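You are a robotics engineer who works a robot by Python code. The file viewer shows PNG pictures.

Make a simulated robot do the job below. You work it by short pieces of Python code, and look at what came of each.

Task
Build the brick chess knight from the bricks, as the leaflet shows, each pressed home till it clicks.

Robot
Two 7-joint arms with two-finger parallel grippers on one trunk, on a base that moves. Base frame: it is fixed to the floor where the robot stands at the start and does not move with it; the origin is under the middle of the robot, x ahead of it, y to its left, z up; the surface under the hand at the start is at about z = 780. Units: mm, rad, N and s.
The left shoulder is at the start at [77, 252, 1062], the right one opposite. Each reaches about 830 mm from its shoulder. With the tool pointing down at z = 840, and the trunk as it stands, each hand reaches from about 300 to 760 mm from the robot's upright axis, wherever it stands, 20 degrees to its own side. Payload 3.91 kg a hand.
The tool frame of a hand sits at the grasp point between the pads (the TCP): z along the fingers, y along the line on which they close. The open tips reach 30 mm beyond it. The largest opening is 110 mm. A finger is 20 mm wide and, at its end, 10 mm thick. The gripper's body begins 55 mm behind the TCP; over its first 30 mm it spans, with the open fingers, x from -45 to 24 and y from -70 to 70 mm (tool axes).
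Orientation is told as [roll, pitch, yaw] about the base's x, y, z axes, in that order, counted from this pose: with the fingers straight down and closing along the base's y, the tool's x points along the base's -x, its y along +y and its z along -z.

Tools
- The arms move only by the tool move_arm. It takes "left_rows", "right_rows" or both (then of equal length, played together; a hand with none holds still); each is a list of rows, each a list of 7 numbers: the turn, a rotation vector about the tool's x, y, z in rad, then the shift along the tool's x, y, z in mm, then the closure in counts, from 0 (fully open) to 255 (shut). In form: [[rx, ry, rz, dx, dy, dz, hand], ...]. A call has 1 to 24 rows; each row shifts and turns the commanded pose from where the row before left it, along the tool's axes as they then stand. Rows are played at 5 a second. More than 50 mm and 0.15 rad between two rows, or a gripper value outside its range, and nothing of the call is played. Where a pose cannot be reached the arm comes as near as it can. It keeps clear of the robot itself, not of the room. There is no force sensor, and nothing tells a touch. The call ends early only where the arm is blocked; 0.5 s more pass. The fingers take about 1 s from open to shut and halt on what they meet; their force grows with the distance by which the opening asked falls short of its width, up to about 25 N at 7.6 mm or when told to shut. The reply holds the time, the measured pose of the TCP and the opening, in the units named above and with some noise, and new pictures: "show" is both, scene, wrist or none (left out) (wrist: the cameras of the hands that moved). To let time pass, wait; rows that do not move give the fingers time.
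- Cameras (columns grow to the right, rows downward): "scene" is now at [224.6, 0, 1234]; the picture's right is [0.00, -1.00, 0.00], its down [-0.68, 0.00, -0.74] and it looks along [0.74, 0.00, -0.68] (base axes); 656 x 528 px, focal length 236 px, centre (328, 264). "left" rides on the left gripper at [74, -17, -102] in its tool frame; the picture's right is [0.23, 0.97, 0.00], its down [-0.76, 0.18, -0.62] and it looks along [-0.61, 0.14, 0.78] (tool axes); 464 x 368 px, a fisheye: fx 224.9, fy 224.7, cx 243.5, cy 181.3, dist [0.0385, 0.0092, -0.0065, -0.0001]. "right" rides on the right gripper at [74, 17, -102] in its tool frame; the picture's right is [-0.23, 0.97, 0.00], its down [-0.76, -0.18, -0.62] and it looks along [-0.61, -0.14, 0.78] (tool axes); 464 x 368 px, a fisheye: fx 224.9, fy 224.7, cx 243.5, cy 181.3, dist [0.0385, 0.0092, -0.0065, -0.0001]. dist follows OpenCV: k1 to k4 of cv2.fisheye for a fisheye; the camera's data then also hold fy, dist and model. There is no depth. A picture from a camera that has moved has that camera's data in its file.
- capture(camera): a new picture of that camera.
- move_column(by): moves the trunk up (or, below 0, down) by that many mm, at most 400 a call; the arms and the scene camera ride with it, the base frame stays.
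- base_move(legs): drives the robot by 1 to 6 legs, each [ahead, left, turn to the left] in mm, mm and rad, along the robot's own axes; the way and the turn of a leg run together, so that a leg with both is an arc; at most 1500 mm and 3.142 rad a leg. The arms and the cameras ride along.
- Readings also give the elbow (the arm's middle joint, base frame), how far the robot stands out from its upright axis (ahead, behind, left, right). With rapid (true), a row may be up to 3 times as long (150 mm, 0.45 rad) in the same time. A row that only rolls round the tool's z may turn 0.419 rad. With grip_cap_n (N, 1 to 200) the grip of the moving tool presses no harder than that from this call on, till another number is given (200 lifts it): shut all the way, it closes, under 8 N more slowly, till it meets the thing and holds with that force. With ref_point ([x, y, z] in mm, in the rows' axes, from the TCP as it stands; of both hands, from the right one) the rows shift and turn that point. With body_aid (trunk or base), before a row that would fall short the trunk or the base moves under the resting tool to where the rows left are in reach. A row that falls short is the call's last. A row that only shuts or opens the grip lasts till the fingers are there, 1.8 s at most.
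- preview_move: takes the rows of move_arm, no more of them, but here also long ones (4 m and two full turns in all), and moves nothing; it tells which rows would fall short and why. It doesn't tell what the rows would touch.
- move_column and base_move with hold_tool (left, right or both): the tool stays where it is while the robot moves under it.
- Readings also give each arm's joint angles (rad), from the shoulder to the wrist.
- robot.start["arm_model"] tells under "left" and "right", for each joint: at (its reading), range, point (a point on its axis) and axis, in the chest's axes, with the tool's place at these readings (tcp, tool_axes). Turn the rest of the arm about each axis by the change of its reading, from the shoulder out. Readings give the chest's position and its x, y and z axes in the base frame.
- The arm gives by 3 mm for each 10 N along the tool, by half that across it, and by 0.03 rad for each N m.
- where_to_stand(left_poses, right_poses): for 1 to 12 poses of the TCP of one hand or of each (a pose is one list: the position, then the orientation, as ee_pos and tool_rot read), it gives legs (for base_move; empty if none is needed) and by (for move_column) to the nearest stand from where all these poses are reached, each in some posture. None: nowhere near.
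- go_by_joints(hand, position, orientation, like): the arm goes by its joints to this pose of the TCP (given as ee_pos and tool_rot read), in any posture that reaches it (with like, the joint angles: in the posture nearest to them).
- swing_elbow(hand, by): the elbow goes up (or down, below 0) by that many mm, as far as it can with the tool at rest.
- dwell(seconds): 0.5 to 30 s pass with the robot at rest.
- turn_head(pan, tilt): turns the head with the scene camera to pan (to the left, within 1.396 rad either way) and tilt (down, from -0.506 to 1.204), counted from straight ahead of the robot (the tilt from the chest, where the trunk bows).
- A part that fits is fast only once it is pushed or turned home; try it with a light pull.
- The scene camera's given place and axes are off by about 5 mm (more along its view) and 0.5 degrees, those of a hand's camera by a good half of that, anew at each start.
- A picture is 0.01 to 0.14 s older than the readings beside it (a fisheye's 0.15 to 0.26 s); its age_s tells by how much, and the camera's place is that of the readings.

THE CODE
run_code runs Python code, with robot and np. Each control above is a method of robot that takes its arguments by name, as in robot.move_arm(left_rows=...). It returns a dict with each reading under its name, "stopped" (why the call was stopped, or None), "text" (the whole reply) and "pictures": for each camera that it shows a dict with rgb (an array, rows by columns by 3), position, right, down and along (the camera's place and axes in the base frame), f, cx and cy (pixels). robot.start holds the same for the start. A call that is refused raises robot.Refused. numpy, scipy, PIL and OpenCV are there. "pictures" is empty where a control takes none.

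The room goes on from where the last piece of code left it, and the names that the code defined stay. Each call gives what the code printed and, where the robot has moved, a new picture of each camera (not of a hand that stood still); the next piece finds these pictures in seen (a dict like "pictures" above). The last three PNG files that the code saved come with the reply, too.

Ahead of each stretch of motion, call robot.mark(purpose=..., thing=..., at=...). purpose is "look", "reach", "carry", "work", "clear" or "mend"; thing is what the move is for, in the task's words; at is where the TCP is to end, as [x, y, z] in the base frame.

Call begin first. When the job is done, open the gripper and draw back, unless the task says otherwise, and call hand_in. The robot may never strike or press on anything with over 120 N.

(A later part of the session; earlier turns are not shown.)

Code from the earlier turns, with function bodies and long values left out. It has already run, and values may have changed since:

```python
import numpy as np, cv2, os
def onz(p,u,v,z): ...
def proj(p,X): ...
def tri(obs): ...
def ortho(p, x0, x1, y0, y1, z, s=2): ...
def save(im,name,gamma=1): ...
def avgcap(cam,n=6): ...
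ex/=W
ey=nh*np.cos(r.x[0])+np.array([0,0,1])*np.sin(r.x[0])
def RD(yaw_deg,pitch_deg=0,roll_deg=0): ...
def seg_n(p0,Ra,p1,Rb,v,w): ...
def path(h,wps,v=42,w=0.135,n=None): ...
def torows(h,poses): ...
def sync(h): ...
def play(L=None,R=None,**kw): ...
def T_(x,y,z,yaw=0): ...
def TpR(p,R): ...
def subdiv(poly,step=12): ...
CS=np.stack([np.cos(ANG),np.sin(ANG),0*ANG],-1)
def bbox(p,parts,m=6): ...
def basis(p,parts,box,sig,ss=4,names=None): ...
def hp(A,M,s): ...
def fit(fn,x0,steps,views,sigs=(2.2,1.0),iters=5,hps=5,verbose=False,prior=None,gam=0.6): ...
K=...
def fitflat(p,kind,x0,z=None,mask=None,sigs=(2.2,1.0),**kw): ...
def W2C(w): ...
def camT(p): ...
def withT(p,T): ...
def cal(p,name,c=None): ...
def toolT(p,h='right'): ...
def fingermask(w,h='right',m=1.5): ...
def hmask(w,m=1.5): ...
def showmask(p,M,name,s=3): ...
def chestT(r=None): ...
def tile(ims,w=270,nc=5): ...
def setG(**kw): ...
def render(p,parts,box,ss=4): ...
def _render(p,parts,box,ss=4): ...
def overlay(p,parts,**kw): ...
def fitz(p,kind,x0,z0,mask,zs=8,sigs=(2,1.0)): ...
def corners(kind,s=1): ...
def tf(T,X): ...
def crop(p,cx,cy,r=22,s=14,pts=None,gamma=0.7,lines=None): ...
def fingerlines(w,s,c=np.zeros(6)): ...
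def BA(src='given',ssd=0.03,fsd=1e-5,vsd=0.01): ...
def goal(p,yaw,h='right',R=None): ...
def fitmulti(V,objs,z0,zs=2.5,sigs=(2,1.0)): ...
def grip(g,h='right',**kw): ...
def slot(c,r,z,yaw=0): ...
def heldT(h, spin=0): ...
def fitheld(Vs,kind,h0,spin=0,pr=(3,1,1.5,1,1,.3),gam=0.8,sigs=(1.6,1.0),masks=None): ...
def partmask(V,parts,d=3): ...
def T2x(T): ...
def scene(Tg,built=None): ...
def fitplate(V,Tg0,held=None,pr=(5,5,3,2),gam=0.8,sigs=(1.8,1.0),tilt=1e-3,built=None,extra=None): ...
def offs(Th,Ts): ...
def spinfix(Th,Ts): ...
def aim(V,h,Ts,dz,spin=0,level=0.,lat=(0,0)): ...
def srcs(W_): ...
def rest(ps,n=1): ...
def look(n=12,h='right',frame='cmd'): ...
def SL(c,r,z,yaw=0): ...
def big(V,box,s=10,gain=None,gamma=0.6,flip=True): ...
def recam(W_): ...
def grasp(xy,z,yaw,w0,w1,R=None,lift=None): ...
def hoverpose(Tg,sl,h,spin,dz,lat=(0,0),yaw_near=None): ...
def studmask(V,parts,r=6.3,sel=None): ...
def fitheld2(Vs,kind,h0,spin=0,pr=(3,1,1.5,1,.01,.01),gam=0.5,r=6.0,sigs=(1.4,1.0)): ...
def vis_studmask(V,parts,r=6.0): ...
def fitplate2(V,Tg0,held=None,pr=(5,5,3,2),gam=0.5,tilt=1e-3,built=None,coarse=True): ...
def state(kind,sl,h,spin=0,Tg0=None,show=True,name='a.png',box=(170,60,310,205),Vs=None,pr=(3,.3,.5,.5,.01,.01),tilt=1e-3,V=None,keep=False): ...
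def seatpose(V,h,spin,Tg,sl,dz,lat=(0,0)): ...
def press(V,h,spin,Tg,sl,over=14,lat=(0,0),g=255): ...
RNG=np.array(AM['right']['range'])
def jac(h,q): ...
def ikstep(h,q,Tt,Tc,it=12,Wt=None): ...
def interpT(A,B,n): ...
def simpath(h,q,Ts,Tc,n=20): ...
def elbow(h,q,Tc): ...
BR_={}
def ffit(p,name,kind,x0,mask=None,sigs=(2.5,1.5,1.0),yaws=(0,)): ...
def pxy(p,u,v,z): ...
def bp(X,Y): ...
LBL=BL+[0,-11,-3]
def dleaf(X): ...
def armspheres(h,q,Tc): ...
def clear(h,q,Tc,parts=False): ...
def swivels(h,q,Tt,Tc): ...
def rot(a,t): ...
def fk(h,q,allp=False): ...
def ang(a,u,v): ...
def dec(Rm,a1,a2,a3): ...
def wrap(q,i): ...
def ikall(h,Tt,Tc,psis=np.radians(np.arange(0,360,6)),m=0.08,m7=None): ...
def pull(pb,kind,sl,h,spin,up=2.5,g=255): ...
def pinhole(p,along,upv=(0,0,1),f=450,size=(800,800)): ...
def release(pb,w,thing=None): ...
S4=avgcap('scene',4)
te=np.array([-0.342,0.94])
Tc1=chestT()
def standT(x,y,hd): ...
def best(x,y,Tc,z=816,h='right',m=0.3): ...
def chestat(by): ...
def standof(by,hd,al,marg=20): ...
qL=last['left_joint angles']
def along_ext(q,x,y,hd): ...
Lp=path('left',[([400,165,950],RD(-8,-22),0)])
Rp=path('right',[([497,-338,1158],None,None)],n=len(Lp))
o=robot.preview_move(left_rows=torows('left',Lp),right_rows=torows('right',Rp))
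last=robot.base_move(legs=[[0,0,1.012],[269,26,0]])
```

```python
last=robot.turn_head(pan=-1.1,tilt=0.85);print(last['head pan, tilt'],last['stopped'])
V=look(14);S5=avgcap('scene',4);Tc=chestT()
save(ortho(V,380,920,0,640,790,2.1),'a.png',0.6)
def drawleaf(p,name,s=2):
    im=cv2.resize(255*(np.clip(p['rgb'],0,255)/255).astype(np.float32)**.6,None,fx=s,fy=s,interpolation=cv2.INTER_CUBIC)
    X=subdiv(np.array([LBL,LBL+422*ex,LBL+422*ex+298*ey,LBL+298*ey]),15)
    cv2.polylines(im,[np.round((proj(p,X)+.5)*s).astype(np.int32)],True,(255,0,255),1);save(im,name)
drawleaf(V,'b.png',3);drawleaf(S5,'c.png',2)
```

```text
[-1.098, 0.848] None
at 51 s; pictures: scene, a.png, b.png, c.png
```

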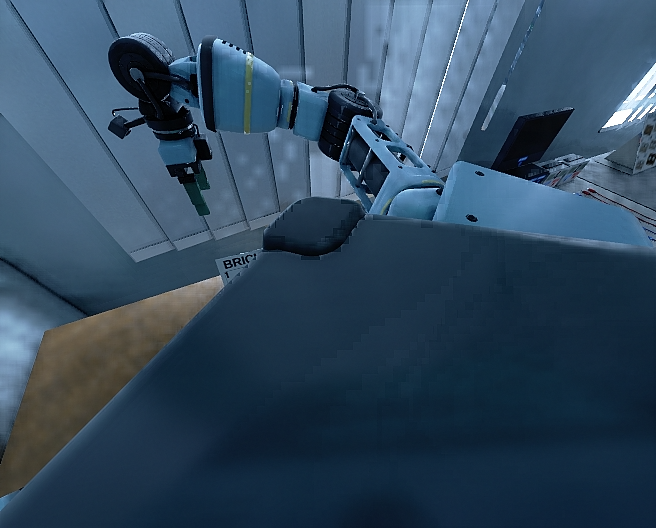

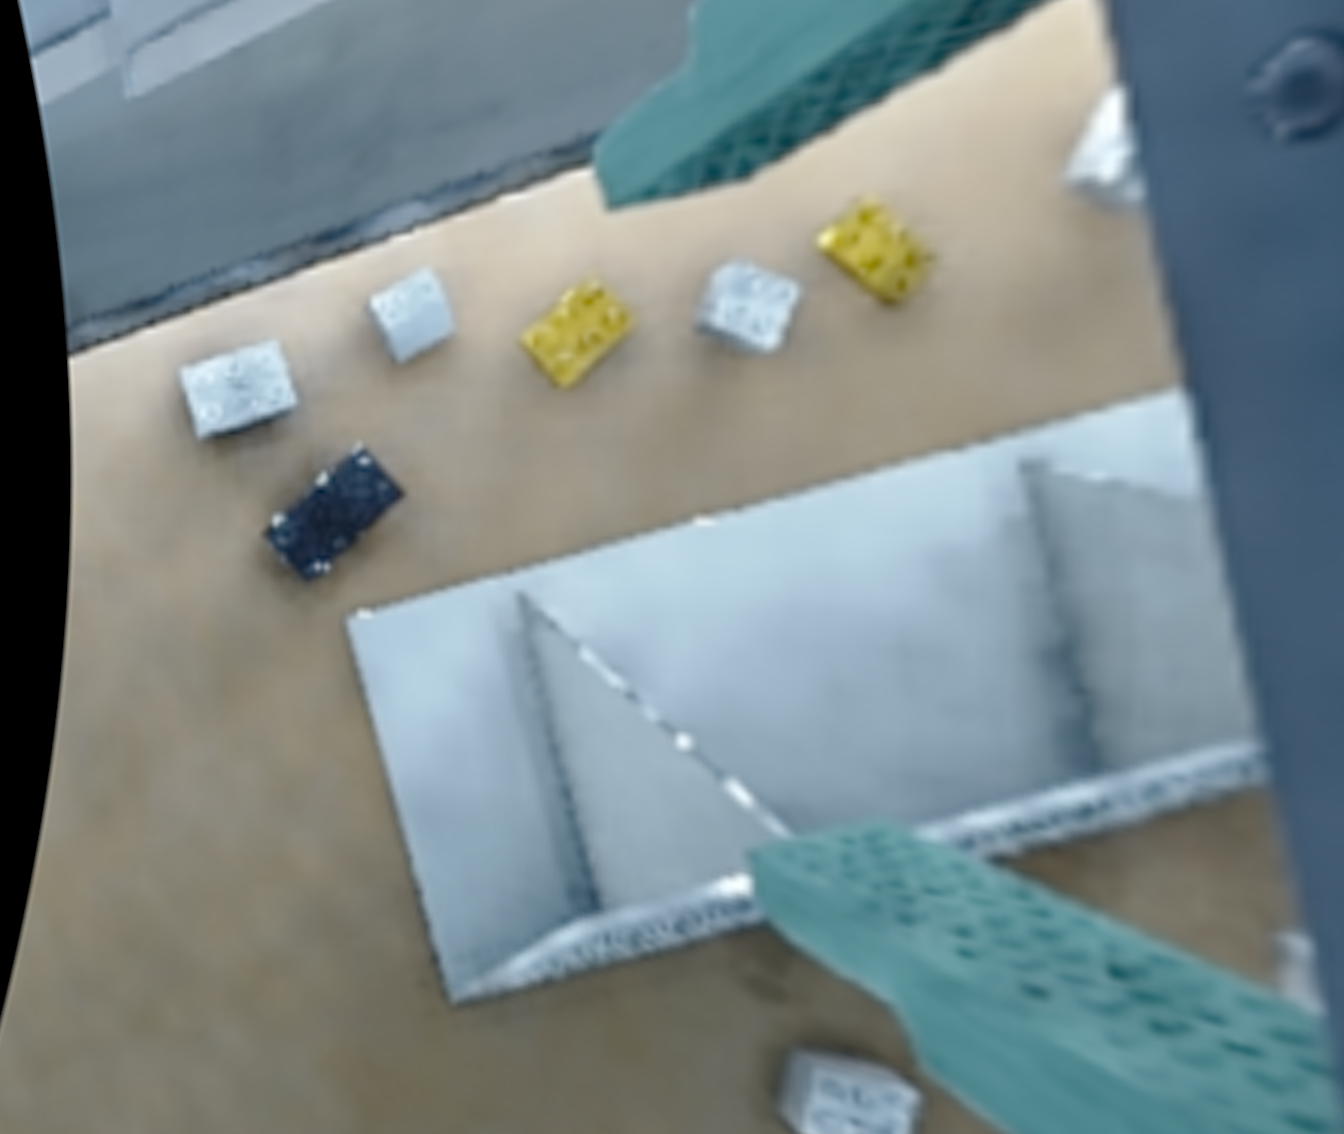

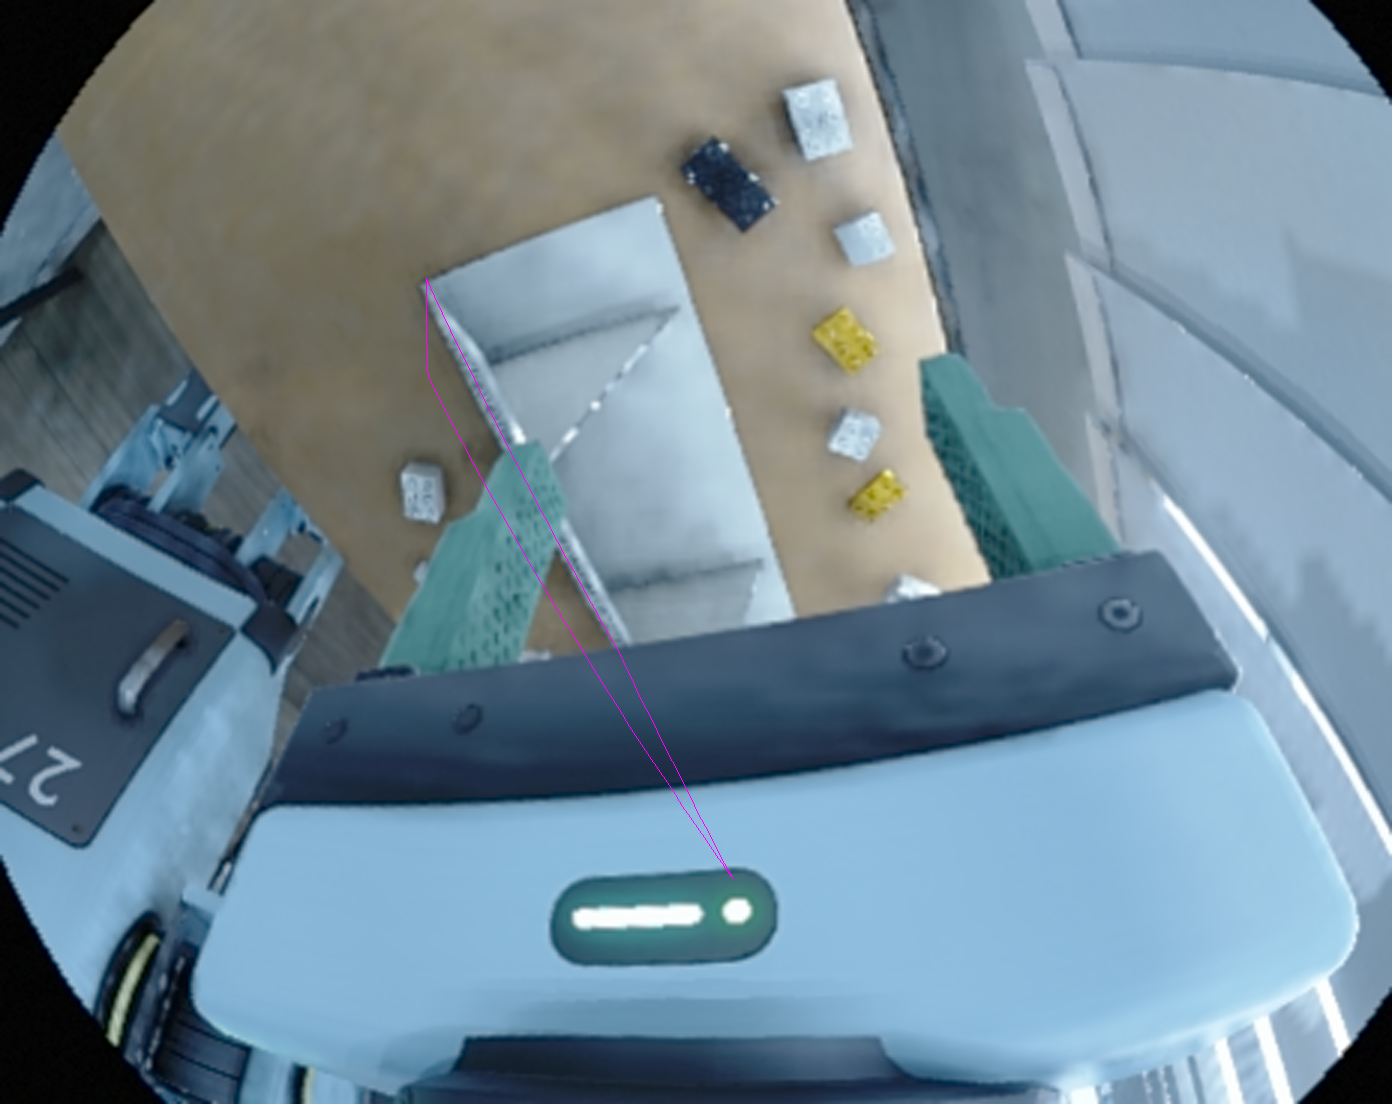

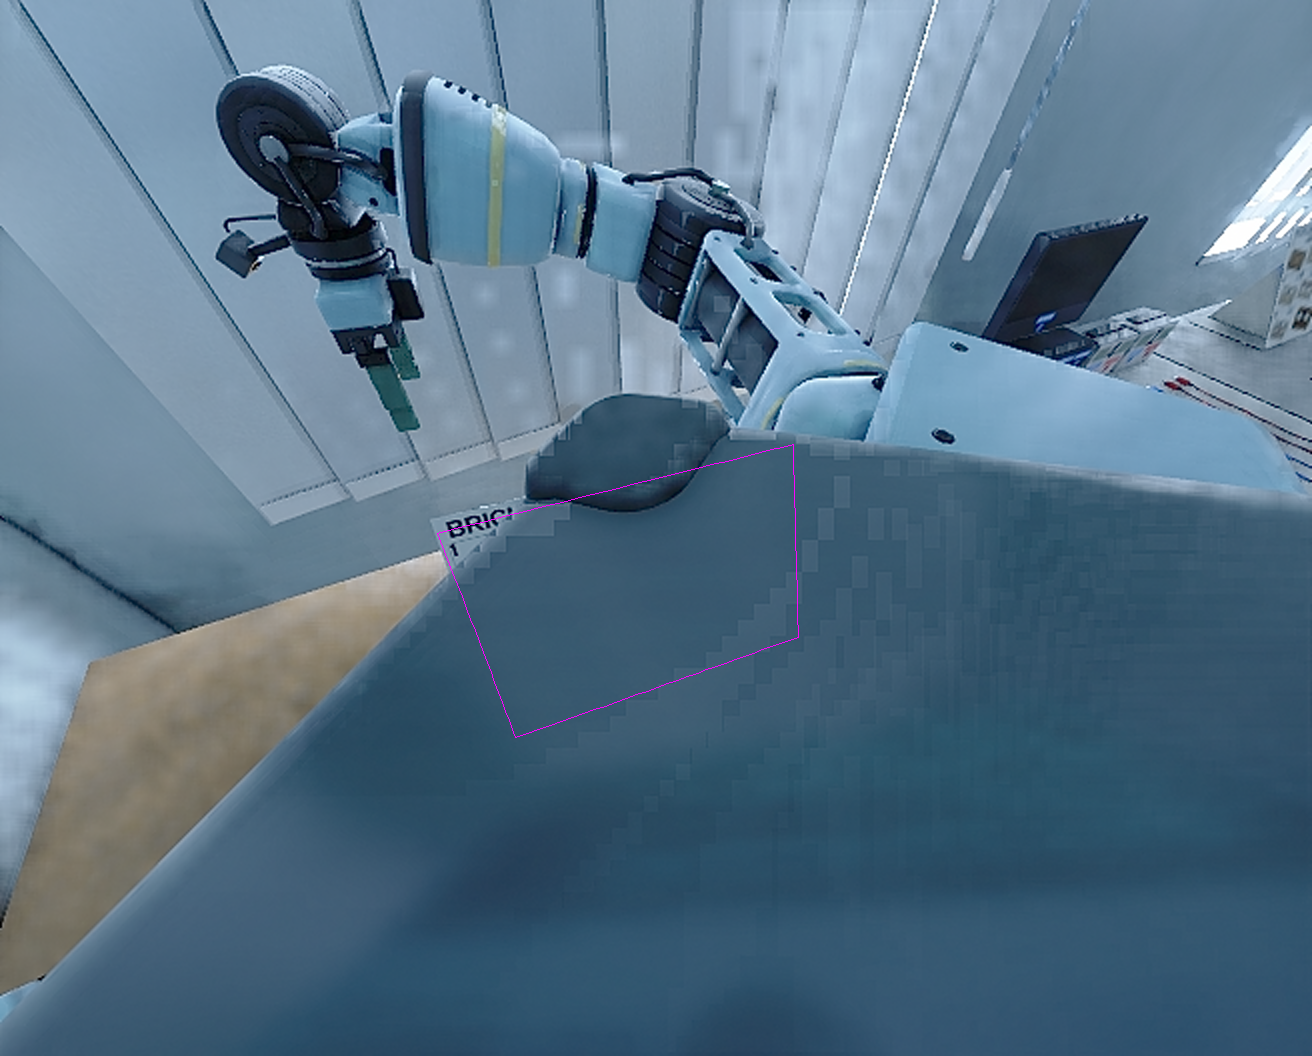

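```python
save(crop(V,158,112,r=28,s=16),'a.png')
X,e=tri([(V,487/3-.5,362/3-.5),(S5,431/2-.5,520/2-.5)]);print('top-left',X.round(),e,'model',(LBL+298*ey).round())
print('bottom-left',onz(V,423/3-.5,286/3-.5,781).round(),LBL.round(),'foot back-left',onz(V,657/3-.5,198/3-.5,781).round(),'rib',onz(V,680/3-.5,310/3-.5,781).round(),onz(V,762/3-.5,563/3-.5,781).round())
s=armspheres('right',last['right_joint angles'],Tc)
im=cv2.resize(255*(np.clip(S5['rgb'],0,255)/255).astype(np.float32)**.6,None,fx=2,fy=2,interpolation=cv2.INTER_CUBIC)
for c in s[3:]:
    D=c[:3]-S5['position'];dd=np.linalg.norm(D);u=D/dd;e1=np.cross(u,[0,0,1]);e1/=np.linalg.norm(e1);e2=np.cross(u,e1);rr=dd*np.tan(np.arcsin(c[3]/dd))
    cv2.polylines(im,[np.round((proj(S5,c[:3]+rr*(CS[:,:1]*e1+CS[:,1:2]*e2))+.5)*2).astype(np.int32)],True,(255,0,255),1)
save(im[:560,100:950],'b.png')
ims=[]
for n,kind,x0 in(('k24c',K['k24'],[675,481,-50]),('w23b',K['b23'],[733,527,-75]),('ws3',K['sl'],[770,444,-155]),('y4',K['y'],[761,365,-47]),('w22b',K['b22'],[773,285,-22]),('y3',K['y'],[800,222,49])):
    ffit(V,n,kind,x0,V['mask'])
save(tile(ims,220,6),'c.png')
```

```text
top-left [ 588.  467. 1050.] [array([-2.6, -2.9]), array([ 1.8, -1.1])] model [ 565.  459. 1050.]
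bottom-left [440. 422. 781.] [443. 427. 780.] foot back-left [626. 473. 781.] rib [638. 388. 781.] [701. 142. 781.]
k24c [674.6 482.3 -46.3] [0.84]
w23b [732.5 526.2 -72.5] [0.88]
ws3 [ 768.6  444.4 -150. ] [0.87]
y4 [761.6 362.5 -48. ] [0.77]
w22b [771.9 284.5 -27. ] [0.86]
y3 [801.7 218.   52.9] [0.81]
at 51 s; pictures: a.png, b.png, c.png
```

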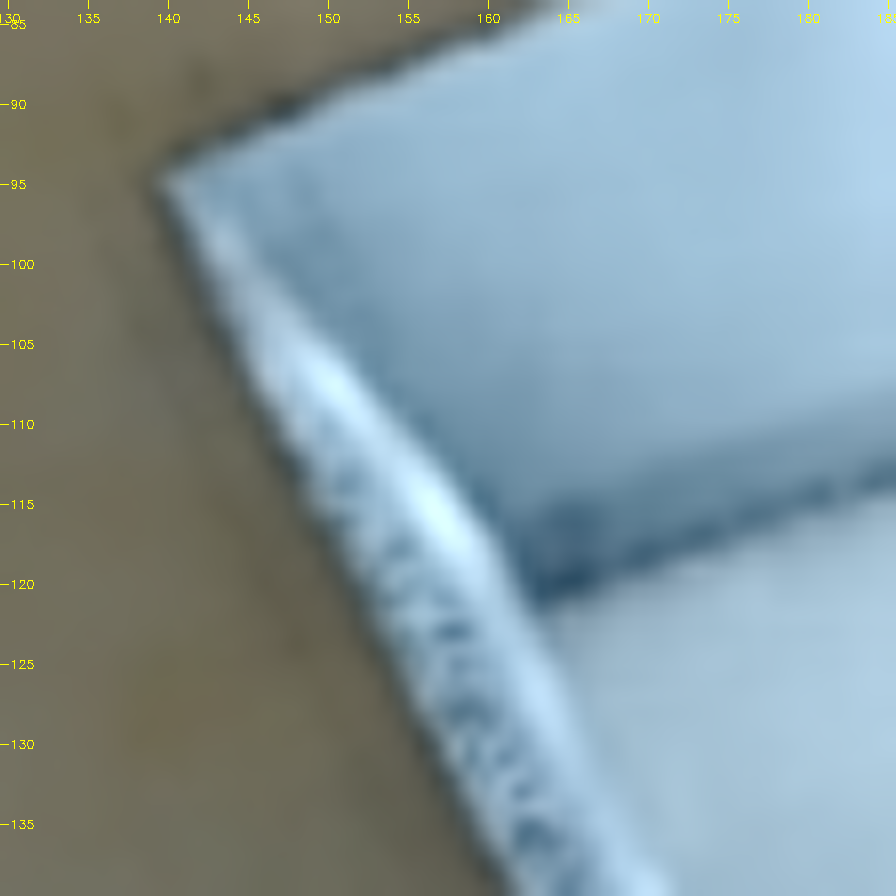

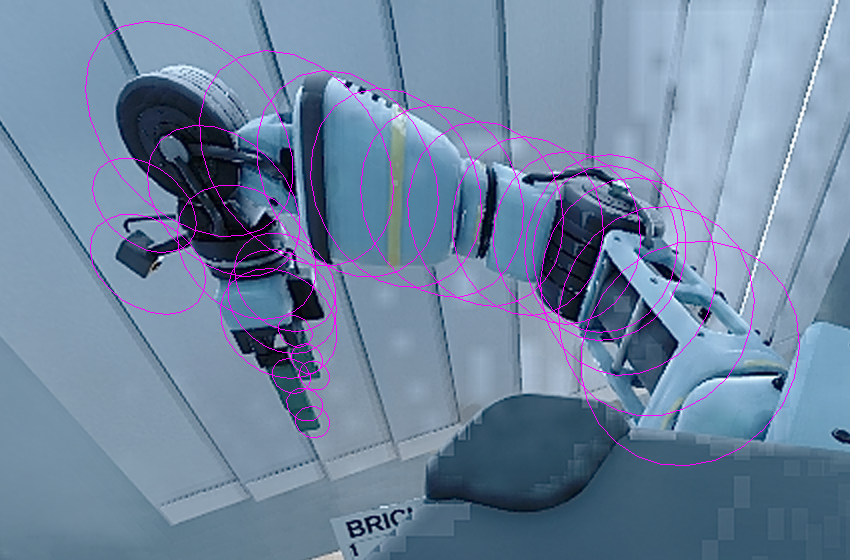

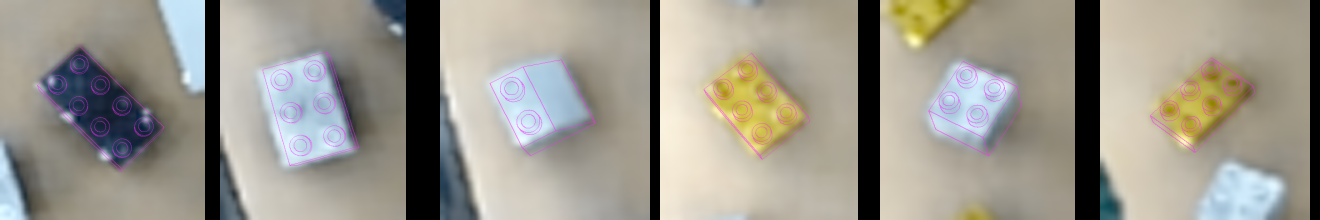

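```python
print(tri([(V,160,117),(S5,431/2-.5,520/2-.5)]), tri([(V,160,117),(S5,431/2-.5,520/2-.5),(S4,192.5,230.5)]))
ex_old,ey_old=ex.copy(),ey.copy()
LBL=np.array([440,422,780.]);ex=np.array([548-440,17-422,0.]);ex/=np.linalg.norm(ex);nh=np.array([-ex[1],ex[0],0])
TLc=np.array([587,465,1048.]);D=TLc-LBL;print('top back',D@nh,D@ex,D[2])
ey=nh*(D@nh)+np.array([0,0,D[2]]);LH=np.linalg.norm(ey);ey/=LH;nl=np.cross(ex,ey)
fb=np.array([182,0.]);tp=np.array([LH*0.8*(ey@nh),LH*0.8*ey[2]])
def dleaf(X):
    D=np.asarray(X)-LBL; a=D@ex;b=D@ey;n=D@nl
    d=np.sqrt((a-np.clip(a,-4,422))**2+(b-np.clip(b,0,LH))**2+n**2)-2
    Q=np.stack([D@nh,D[...,2]],-1);u=tp-fb;s=np.clip((Q-fb)@u/(u@u),0,1);dq=np.linalg.norm(Q-fb-s[...,None]*u,axis=-1)
    return np.minimum(d,np.hypot(dq,np.minimum(abs(a-84),abs(a-338)))-3)
def armspheres(h,q,Tc,w=88):
    T,pts,axs=fk(h,q,True);T=Tc@T;pts=tf(Tc,pts);S_,E,Wr=pts[1],pts[3],pts[5];o=[]
    for s in np.linspace(0,1,7):o.append((*(S_+(E-S_)*s),68))
    for s,r in zip(np.linspace(0.1,.70,8),(55,48,52,58,61,63,64,64)):o.append((*(E+(Wr-E)*s),r))
    o.append((*Wr,56))
    for z in(-150,-115):o.append((*tf(T,[0,0,z]),45))
    for y in(-45,0,45):o.append((*tf(T,[-10,y,-75]),42))
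    sy=17 if h=='right' else -17
    o.append((*tf(T,[80,sy,-108]),32));o.append((*tf(T,[65,sy,-135]),26))
    for y in(-1,1):
        for z in(-30,0,25):o.append((*tf(T,[0,y*(w/2+7),z]),14))
    return np.array(o)
def trace(q,wps,Tc,T=None,step=15):
    """simulate pseudo-inverse along waypoints (list of 4x4); prints worst clearances and joint margins"""
    q=np.array(q,float);off=np.eye(4)
    Tq=Tc@fk('right',q);T=Tq if T is None else T;out=[]
    for B in wps:
        n=max(2,int(seg_n(T[:3,3],T[:3,:3],B[:3,3],B[:3,:3],step,0.08)));ca=ch=1e9;mj=9;er=0
        for X in interpT(T,B,n):
            q,e=ikstep('right',q,X,Tc);a,b=clear('right',q,Tc,True);ca=min(ca,a);ch=min(ch,b);er=max(er,e);mm=np.minimum(q-RNG[:,0],RNG[:,1]-q)
            if mm.min()<mj:mj=mm.min();jj=int(mm.argmin())+1
        T=B;print('  to',B[:3,3].round(),'arm %.0f hand %.0f'%(ca,ch),'margin j%d %.2f'%(jj,mj),'err %.3f'%er,q.round(2),'E',elbow('right',q,Tc).round())
    return q
def swingsim(q,dz,Tc):
    q=np.array(q,float);T=Tc@fk('right',q);z1=elbow('right',q,Tc)[2]+dz
    for i in range(300):
        n=np.linalg.svd(jac('right',q)[1])[2][-1];z=elbow('right',q,Tc)[2];g=(elbow('right',q+1e-3*n,Tc)[2]-z)/1e-3
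        if abs(z1-z)<1.5:break
        q,e=ikstep('right',q+n*np.sign(g*(z1-z))*0.012,T,Tc)
    return q
qR=last['right_joint angles'];xk=BR_['k24c'][1]
for dz in(60,100,130):
    q=swingsim(qR,dz,Tc);print('swing',dz,q.round(2))
    trace(q,[TpR([690,495,1090],RD(-110)),TpR([680,487,950],RD(-136)),TpR([xk[0],xk[1],865],RD(-136)),TpR([xk[0],xk[1],816],RD(-136))],Tc)
```

```text
(array([ 586.92687181,  468.46416405, 1048.82013186]), [array([-1.4, -1.6]), array([ 1. , -0.6])]) (array([ 585.72692899,  469.36451665, 1049.03773888]), [array([-2.7, -2.2]), array([ 0.4, -0.2]), array([ 1.1, -0.3])])
top back 153.11603009547747 -3.671692770484732 268.0
swing 60 [ 2.18  0.91 -1.84  1.57 -1.32  1.63 -0.15]
  to [ 690.  495. 1090.] arm 180 hand 54 margin j6 0.40 err 0.000 [ 2.08  0.86 -1.91  1.5  -1.37  1.48  0.37] E [ 669.  188. 1303.]
  to [680. 487. 950.] arm 75 hand 27 margin j3 0.55 err 0.000 [ 1.86  0.85 -2.01  1.52 -1.49  1.2   0.88] E [ 672.  199. 1250.]
  to [675. 482. 865.] arm 19 hand 37 margin j3 0.52 err 0.000 [ 1.7   0.79 -2.05  1.43 -1.55  1.04  0.88] E [ 666.  215. 1210.]
  to [675. 482. 816.] arm -3 hand 55 margin j3 0.51 err 0.000 [ 1.6   0.73 -2.05  1.32 -1.56  0.96  0.85] E [ 657.  230. 1183.]
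swing 100 [ 2.39  0.85 -2.15  1.57 -1.18  1.48 -0.2 ]
  to [ 690.  495. 1090.] arm 197 hand 54 margin j3 0.33 err 0.000 [ 2.28  0.79 -2.24  1.5  -1.2   1.32  0.33] E [ 656.  196. 1347.]
  to [680. 487. 950.] arm 75 hand 27 margin j3 0.22 err 0.000 [ 2.06  0.75 -2.35  1.52 -1.3   1.02  0.84] E [ 662.  220. 1295.]
  to [675. 482. 865.] arm 27 hand 37 margin j3 0.20 err 0.000 [ 1.88  0.69 -2.37  1.43 -1.34  0.87  0.86] E [ 658.  243. 1249.]
  to [675. 482. 816.] arm 2 hand 55 margin j3 0.20 err 0.000 [ 1.76  0.64 -2.36  1.32 -1.34  0.8   0.83] E [ 651.  257. 1216.]
swing 130 [ 2.51  0.78 -2.37  1.57 -1.06  1.37 -0.26]
  to [ 690.  495. 1090.] arm 198 hand 54 margin j3 0.11 err 0.000 [ 2.4   0.7  -2.46  1.5  -1.04  1.2   0.27] E [ 640.  207. 1378.]
  to [680. 487. 950.] arm 75 hand 27 margin j3 0.00 err 0.000 [ 2.17  0.65 -2.57  1.52 -1.12  0.88  0.78] E [ 647.  242. 1325.]
  to [675. 482. 865.] arm 31 hand 37 margin j3 0.00 err 0.000 [ 1.97  0.6  -2.57  1.43 -1.17  0.75  0.8 ] E [ 647.  265. 1273.]
  to [675. 482. 816.] arm 3 hand 55 margin j3 0.00 err 0.000 [ 1.84  0.56 -2.55  1.32 -1.17  0.69  0.78] E [ 641.  279. 1236.]
at 51 s; pictures: none, as the robot has not moved
```

```python
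P2={k:BR_[k][1][:2] for k in('k24c','w23b','ws3','y4','w22b','y3','w24')};P2.update(plate=(557,-153),y1=(466,-233),ks1=(842,-114),y2=(681,-157))
print('here',{n:(lambda b:b and b[0])(best(*v,Tc)) for n,v in P2.items()})
for t in(8,12,16,20,25):
    Tt=TpR([xk[0],xk[1],787],RD(-136,-t))@T_(0,0,-30)
    qs=[q for q in ikall('right',Tt,Tc) if -2.3<q[2]<0];print('tilt',t,[(round(q[2],1),round(q[3],2),*np.round(clear('right',q,Tc,True)).tolist()) for q in qs[::3]])
for by in(70,110,170):
    for hd in(57,70,85):
        for al in(130,190,260,330):
            xy,Tq=standof(by,hd,al);rs={n:(lambda b:b and b[0])(best(*v,Tq)) for n,v in P2.items()}
            print(by,hd,al,xy.round(),tf(Tq,[20,-252,0]).round(),list(rs.values()))
print(list(P2))
```

```text
here {'k24c': -1, 'w23b': 22, 'ws3': 37, 'y4': 26, 'w22b': 14, 'y3': 45, 'w24': 47, 'plate': 159, 'y1': None, 'ks1': 93, 'y2': 145}
tilt 8 [(np.float64(-0.9), np.float64(1.15), -52.0, 77.0), (np.float64(-0.5), np.float64(1.15), -50.0, 77.0), (np.float64(-0.2), np.float64(1.15), -58.0, 77.0), (np.float64(-2.1), np.float64(1.15), 8.0, 77.0), (np.float64(-1.7), np.float64(1.15), -6.0, 77.0), (np.float64(-1.3), np.float64(1.15), -29.0, 77.0)]
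tilt 12 [(np.float64(-0.9), np.float64(1.04), -49.0, 78.0), (np.float64(-0.5), np.float64(1.04), -53.0, 78.0), (np.float64(-0.2), np.float64(1.04), -53.0, 78.0), (np.float64(-2.0), np.float64(1.04), 10.0, 78.0), (np.float64(-1.6), np.float64(1.04), -6.0, 78.0), (np.float64(-1.2), np.float64(1.04), -28.0, 78.0)]
tilt 16 [(np.float64(-0.8), np.float64(0.92), -48.0, 78.0), (np.float64(-0.5), np.float64(0.92), -53.0, 78.0), (np.float64(-0.2), np.float64(0.92), -49.0, 78.0), (np.float64(-2.1), np.float64(0.92), 10.0, 78.0), (np.float64(-1.7), np.float64(0.92), -3.0, 78.0), (np.float64(-1.3), np.float64(0.92), -21.0, 78.0), (np.float64(-1.0), np.float64(0.92), -45.0, 78.0)]
tilt 20 [(np.float64(-0.8), np.float64(0.77), -48.0, 78.0), (np.float64(-0.5), np.float64(0.77), -52.0, 78.0), (np.float64(-0.2), np.float64(0.77), -49.0, 78.0), (np.float64(-2.0), np.float64(0.77), 5.0, 78.0), (np.float64(-1.6), np.float64(0.77), -8.0, 78.0), (np.float64(-1.3), np.float64(0.77), -24.0, 78.0), (np.float64(-0.9), np.float64(0.77), -44.0, 78.0)]
tilt 25 [(np.float64(-0.8), np.float64(0.51), -45.0, 79.0), (np.float64(-0.5), np.float64(0.51), -54.0, 79.0), (np.float64(-2.2), np.float64(0.51), -6.0, 79.0), (np.float64(-1.9), np.float64(0.51), -11.0, 79.0), (np.float64(-1.6), np.float64(0.51), -18.0, 79.0), (np.float64(-1.2), np.float64(0.51), -29.0, 79.0), (np.float64(-0.9), np.float64(0.51), -41.0, 79.0)]
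70 57 130 [161. 197.] [ 404.  108. 1135.] [15, 25, 34, 30, 42, 47, 58, 159, 91, 133, 145]
70 57 190 [141. 253.] [ 383.  164. 1135.] [12, 33, 20, 47, 39, 45, 55, 148, 61, 107, 140]
70 57 260 [117. 319.] [ 359.  230. 1135.] [3, 22, 60, 45, 36, 42, 52, 107, 48, 62, 130]
70 57 330 [ 93. 385.] [ 335.  296. 1135.] [9, 50, 58, 42, 33, 42, 39, 67, 81, None, 113]
70 70 130 [130. 186.] [ 387.  153. 1135.] [13, 24, 64, 49, 41, 49, 60, 62, 24, 111, 93]
70 70 190 [110. 242.] [ 366.  210. 1135.] [13, 54, 63, 47, 39, 47, 55, 32, 26, 78, 32]
70 70 260 [ 86. 308.] [ 342.  276. 1135.] [12, 53, 61, 45, 38, 46, 44, 5, 69, None, -2]
70 70 330 [ 62. 374.] [ 318.  341. 1135.] [10, 52, 58, 43, 38, 41, 21, 38, 129, None, 39]
70 85 130 [100. 175.] [ 356.  210. 1135.] [11, 50, 60, 45, 38, 46, 50, -16, 31, -9, -25]
70 85 190 [ 80. 231.] [ 336.  266. 1135.] [10, 50, 58, 43, 37, 43, 41, 5, 63, None, -2]
70 85 260 [ 56. 297.] [ 312.  332. 1135.] [9, 49, 56, 42, 35, 38, 11, 31, 116, None, 35]
70 85 330 [ 32. 363.] [ 288.  398. 1135.] [8, 51, 54, 38, 29, 26, None, 98, None, None, None]
110 57 130 [155. 195.] [ 391.   95. 1177.] [10, 37, 52, 33, 42, 49, 59, 159, 123, 133, 145]
110 57 190 [135. 251.] [ 370.  151. 1177.] [9, 43, 45, 47, 41, 48, 56, 157, 103, 107, 145]
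110 57 260 [111. 317.] [ 346.  217. 1177.] [4, 38, 59, 46, 38, 45, 50, 119, 77, 55, 138]
110 57 330 [ 87. 383.] [ 322.  283. 1177.] [10, 30, 58, 43, 36, 43, 34, 87, 110, None, 117]
110 70 130 [125. 184.] [ 377.  140. 1177.] [9, 42, 63, 50, 44, 51, 60, 97, 72, 114, 103]
110 70 190 [105. 240.] [ 357.  196. 1177.] [13, 43, 63, 49, 42, 50, 55, 60, 53, 79, 49]
110 70 260 [ 81. 306.] [ 333.  262. 1177.] [13, 53, 62, 47, 40, 46, 42, 36, 83, None, 18]
110 70 330 [ 57. 372.] [ 309.  328. 1177.] [13, 53, 60, 45, 38, 40, 16, 68, 145, None, 59]
110 85 130 [ 97. 174.] [ 352.  196. 1177.] [12, 50, 61, 47, 41, 48, 52, 34, 44, 8, 7]
110 85 190 [ 76. 230.] [ 331.  252. 1177.] [12, 51, 61, 46, 39, 45, 41, 36, 75, None, 17]
110 85 260 [ 52. 296.] [ 307.  318. 1177.] [12, 51, 59, 44, 37, 39, 14, 57, 131, None, 48]
110 85 330 [ 29. 362.] [ 283.  384. 1177.] [11, 54, 56, 40, 31, 28, None, 106, None, None, None]
170 57 130 [146. 192.] [ 370.   73. 1239.] [0, 10, 37, 33, 26, 47, 56, 159, 177, 126, 145]
170 57 190 [126. 248.] [ 349.  130. 1239.] [2, 26, 41, 28, 38, 46, 50, 159, None, 91, 139]
170 57 260 [102. 314.] [ 326.  196. 1239.] [1, 33, 38, 24, 37, 43, 10, 139, 150, None, 105]
170 57 330 [ 78. 380.] [ 302.  261. 1239.] [-5, 32, 30, 41, 35, 36, 4, None, 162, None, 116]
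170 70 130 [118. 181.] [ 363.  117. 1239.] [5, 30, 48, 47, 43, 50, 57, 114, 112, 112, 103]
170 70 190 [ 98. 238.] [ 342.  173. 1239.] [5, 38, 47, 47, 41, 48, 49, None, 123, 70, 69]
170 70 260 [ 74. 304.] [ 318.  239. 1239.] [12, 35, 40, 46, 39, 44, 29, 88, 132, None, 59]
170 70 330 [ 50. 369.] [ 294.  305. 1239.] [12, 34, 57, 43, 35, 35, -11, 103, 180, None, None]
170 85 130 [ 92. 172.] [ 345.  173. 1239.] [11, 40, 59, 48, 42, 49, 51, 63, 99, 41, 41]
170 85 190 [ 72. 228.] [ 325.  229. 1239.] [12, 38, 60, 47, 40, 46, 39, 75, 106, None, 41]
170 85 260 [ 48. 294.] [ 301.  295. 1239.] [13, 50, 59, 45, 37, 38, 7, 89, 153, None, 71]
170 85 330 [ 24. 360.] [ 277.  361. 1239.] [12, 51, 56, 41, 31, 26, None, 119, None, None, None]
['k24c', 'w23b', 'ws3', 'y4', 'w22b', 'y3', 'w24', 'plate', 'y1', 'ks1', 'y2']
at 51 s; pictures: none, as the robot has not moved
```

```python
def bestT(Tt,Tq,lo=-2.3):
    qs=[q for q in ikall('right',Tt,Tq,psis=np.radians(np.arange(0,360,4))) if lo<q[2]<0.3 and q[1]<2.3]
    if not qs:return None
    c=[clear('right',q,Tq) for q in qs];i=int(np.argmax(c));return round(c[i]),qs[i]
def tilted(xy,yaw,t,z=787): return TpR([xy[0],xy[1],z],RD(yaw,-t))@T_(0,0,-30)
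for by,hd,al in((170,57.2,186),(110,57.2,186),(70,57.2,186),(110,57,130),(70,57,130),(70,45,160),(70,35,200),(110,45,160),(70,65,160),(110,65,160),(70,70,200),(110,70,200),(170,70,200),(30,57,160),(30,35,200)):
    xy,Tq=standof(by,hd,al)
    if hd==57.2:xy=np.array([126.5,243.5]);Tq=T_(*xy,0,hd)@chestat(by)
    print(by,hd,al,xy.round(),tf(Tq,[20,-252,0]).round(),[(lambda b:b and (b[0],round(float(b[1][2]),1)))(bestT(tilted(xk,-136,t),Tq)) for t in(0,8,14,20,26)])
```

```text
170 57.2 186 [126. 244.] [ 351.  126. 1239.] [(3, -2.2), (16, -2.3), (20, -2.3), (16, -2.3), (1, -2.3)]
110 57.2 186 [126. 244.] [ 362.  144. 1177.] [(7, -2.3), (22, -2.3), (29, -2.3), (31, -2.3), (29, -2.3)]
70 57.2 186 [126. 244.] [ 369.  155. 1135.] [(7, -2.2), (22, -2.2), (30, -2.3), (33, -2.3), (18, -2.2)]
110 57 130 [155. 195.] [ 391.   95. 1177.] [(11, -2.2), (24, -2.2), (30, -2.3), (30, -2.3), (22, -2.3)]
70 57 130 [161. 197.] [ 404.  108. 1135.] [(15, -2.3), (30, -2.2), (34, -2.2), (28, -2.3), (19, -2.3)]
70 45 160 [182. 237.] [ 401.   99. 1135.] [(13, -2.3), (28, -2.3), (34, -2.2), (29, -2.3), (18, -2.3)]
70 35 200 [195. 284.] [ 387.  110. 1135.] [(10, -2.3), (24, -2.3), (31, -2.3), (33, -2.3), (16, -2.2)]
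110 45 160 [175. 234.] [ 385.   87. 1177.] [(8, -2.3), (20, -2.3), (25, -2.3), (23, -2.3), (13, -2.3)]
70 65 160 [131. 218.] [ 384.  163. 1135.] [(13, -2.3), (29, -2.3), (28, -2.2), (26, -2.2), (21, -2.2)]
110 65 160 [126. 216.] [ 373.  150. 1177.] [(11, -2.3), (26, -2.3), (34, -2.3), (39, -2.3), (38, -2.3)]
70 70 200 [106. 252.] [ 363.  219. 1135.] [(13, -0.0), (30, 0.2), (41, 0.1), (49, 0.2), (15, -2.2)]
110 70 200 [102. 250.] [ 354.  205. 1177.] [(14, 0.1), (30, 0.3), (40, 0.3), (37, -2.2), (40, -2.2)]
170 70 200 [ 94. 247.] [ 339.  182. 1239.] [(5, -2.3), (20, -2.2), (28, -2.2), (31, -2.2), (29, -2.3)]
30 57 160 [157. 227.] [ 406.  148. 1093.] [(18, -2.3), (14, -2.2), (15, -2.2), (14, -2.3), (2, -2.2)]
30 35 200 [203. 287.] [ 403.  119. 1093.] [(14, -2.1), (29, -2.2), (29, -2.3), (24, -2.3), (7, -2.3)]
at 51 s; pictures: none, as the robot has not moved
```

```python
last=robot.move_column(by=-60);print(last['text']);sync('right');sync('left');Tc=chestT()
qR=last['right_joint angles']
for dz in(80,100,115):
    q=swingsim(qR,dz,Tc);print('swing',dz,q.round(2))
    trace(q,[tilted(xk[:2]+[22,18],-125,10,1020),tilted(xk[:2]+[8,6],-136,14,900),tilted(xk,-136,14,835),tilted(xk,-136,14)],Tc)
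```

```text
t: 52.0
left_ee_pos: [202.2, 666.0, 890.8]
left_tool_rot: [0.006, -0.391, 0.859]
left_gripper_width: 109.8
left_joint angles: [1.18, 0.764, -1.121, 2.335, -2.442, 1.693, -1.979]
left_elbow: [-134.0, 696.3, 1001.6]
right_ee_pos: [676.2, 475.2, 1103.3]
right_tool_rot: [0.0, 0.006, -1.354]
right_gripper_width: 88.1
right_joint angles: [1.827, 0.935, -1.018, 1.71, -1.595, 2.012, -0.042]
right_elbow: [697.1, 196.1, 1161.0]
trunk travel left (down, up): [-435.0, 79.0]
robot x, y, heading: [126.5, 243.7, 0.999]
stands out: [585.0, 280.0, 537.0, 583.0]
chest position: [141.9, 269.9, 1183.4]
chest axes: [[0.4986, 0.7757, -0.3868], [-0.8412, 0.5407, -0.0001], [0.2091, 0.3254, 0.9222]]
head pan, tilt: [-1.098, 0.848]
swing 80 [ 2.3   1.   -1.67  1.71 -1.37  1.72 -0.07]
  to [ 700.  505. 1050.] arm 103 hand 31 margin j6 0.28 err 0.000 [ 2.21  0.84 -1.77  1.42 -1.31  1.73  0.61] E [ 685.  225. 1228.]
  to [688. 493. 929.] arm 62 hand 57 margin j6 0.31 err 0.000 [ 2.01  0.86 -1.83  1.43 -1.33  1.52  0.77] E [ 689.  225. 1179.]
  to [680. 487. 864.] arm 36 hand 71 margin j6 0.51 err 0.000 [ 1.91  0.84 -1.87  1.42 -1.38  1.4   0.77] E [ 687.  229. 1152.]
  to [680. 487. 816.] arm 18 hand 78 margin j6 0.64 err 0.000 [ 1.82  0.8  -1.88  1.35 -1.4   1.32  0.74] E [ 682.  240. 1129.]
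swing 100 [ 2.42  0.99 -1.84  1.71 -1.31  1.65 -0.09]
  to [ 700.  505. 1050.] arm 121 hand 31 margin j6 0.36 err 0.000 [ 2.32  0.82 -1.94  1.42 -1.23  1.65  0.58] E [ 681.  225. 1250.]
  to [688. 493. 929.] arm 77 hand 57 margin j6 0.38 err 0.000 [ 2.12  0.83 -2.    1.43 -1.25  1.45  0.75] E [ 687.  231. 1200.]
  to [680. 487. 864.] arm 42 hand 71 margin j3 0.53 err 0.000 [ 2.01  0.81 -2.03  1.42 -1.29  1.32  0.75] E [ 686.  238. 1172.]
  to [680. 487. 816.] arm 24 hand 78 margin j3 0.52 err 0.000 [ 1.91  0.77 -2.05  1.35 -1.31  1.24  0.72] E [ 681.  250. 1148.]
swing 115 [ 2.51  0.97 -1.96  1.71 -1.27  1.59 -0.1 ]
  to [ 700.  505. 1050.] arm 135 hand 31 margin j6 0.41 err 0.000 [ 2.39  0.8  -2.06  1.42 -1.16  1.59  0.56] E [ 676.  227. 1266.]
  to [688. 493. 929.] arm 81 hand 57 margin j3 0.44 err 0.000 [ 2.19  0.8  -2.13  1.43 -1.18  1.39  0.73] E [ 684.  236. 1216.]
  to [680. 487. 864.] arm 45 hand 71 margin j3 0.41 err 0.000 [ 2.08  0.78 -2.15  1.42 -1.22  1.26  0.73] E [ 684.  245. 1187.]
  to [680. 487. 816.] arm 28 hand 78 margin j3 0.40 err 0.000 [ 1.98  0.74 -2.16  1.35 -1.23  1.18  0.7 ] E [ 680.  258. 1162.]
at 52 s; pictures: scene, right, left
```

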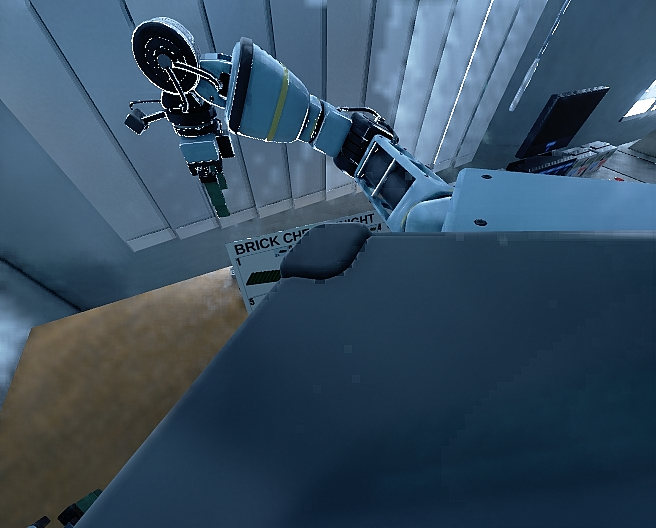

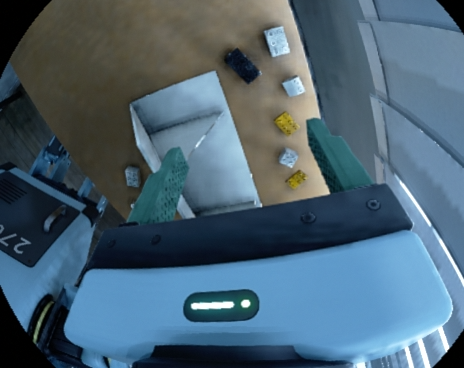

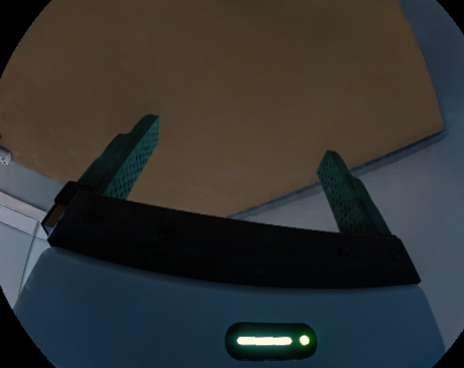

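```python
Lx=avgcap('left',8);S6=avgcap('scene',4);V=look(10)
save(big(Lx,(200,60,464,240),5,flip=False),'a.png')
for u,v in((442,129),(380,157),(240,211)):X=onz(Lx,u,v,777);print('left cam table end',X.round(),round(X[:2]@te))
for u,v in((33,327),(10,385)):X=onz(S6,u,v,777);print('scene table end',X.round(),round(X[:2]@te))
for u,v in((78,310),(40,285),(5,262)):X=onz(S6,u,v,0);print('scene wall foot',X.round(),round(X[:2]@te))
def drawleaf(p,name,s=2,box=None):
    im=cv2.resize(255*(np.clip(p['rgb'],0,255)/255).astype(np.float32)**.6,None,fx=s,fy=s,interpolation=cv2.INTER_CUBIC)
    X=subdiv(np.array([LBL,LBL+422*ex,LBL+422*ex+LH*ey,LBL+LH*ey]),15)
    cv2.polylines(im,[np.round((proj(p,X)+.5)*s).astype(np.int32)],True,(255,0,255),1)
    if box: im=im[box[1]*s:box[3]*s,box[0]*s:box[2]*s]
    save(im,name)
drawleaf(V,'b.png',5,(90,40,310,240));drawleaf(S6,'c.png',5,(190,170,420,330))
```

```text
left cam table end [ 13. 817. 777.] 763
left cam table end [ 99. 852. 777.] 767
left cam table end [378. 956. 777.] 769
scene table end [ 613. 1050.  777.] 778
scene table end [ 468. 1000.  777.] 780
scene wall foot [1200. 1851.    0.] 1330
scene wall foot [1440. 2238.    0.] 1612
scene wall foot [1701. 2659.    0.] 1918
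at 52 s; pictures: a.png, b.png, c.png
```

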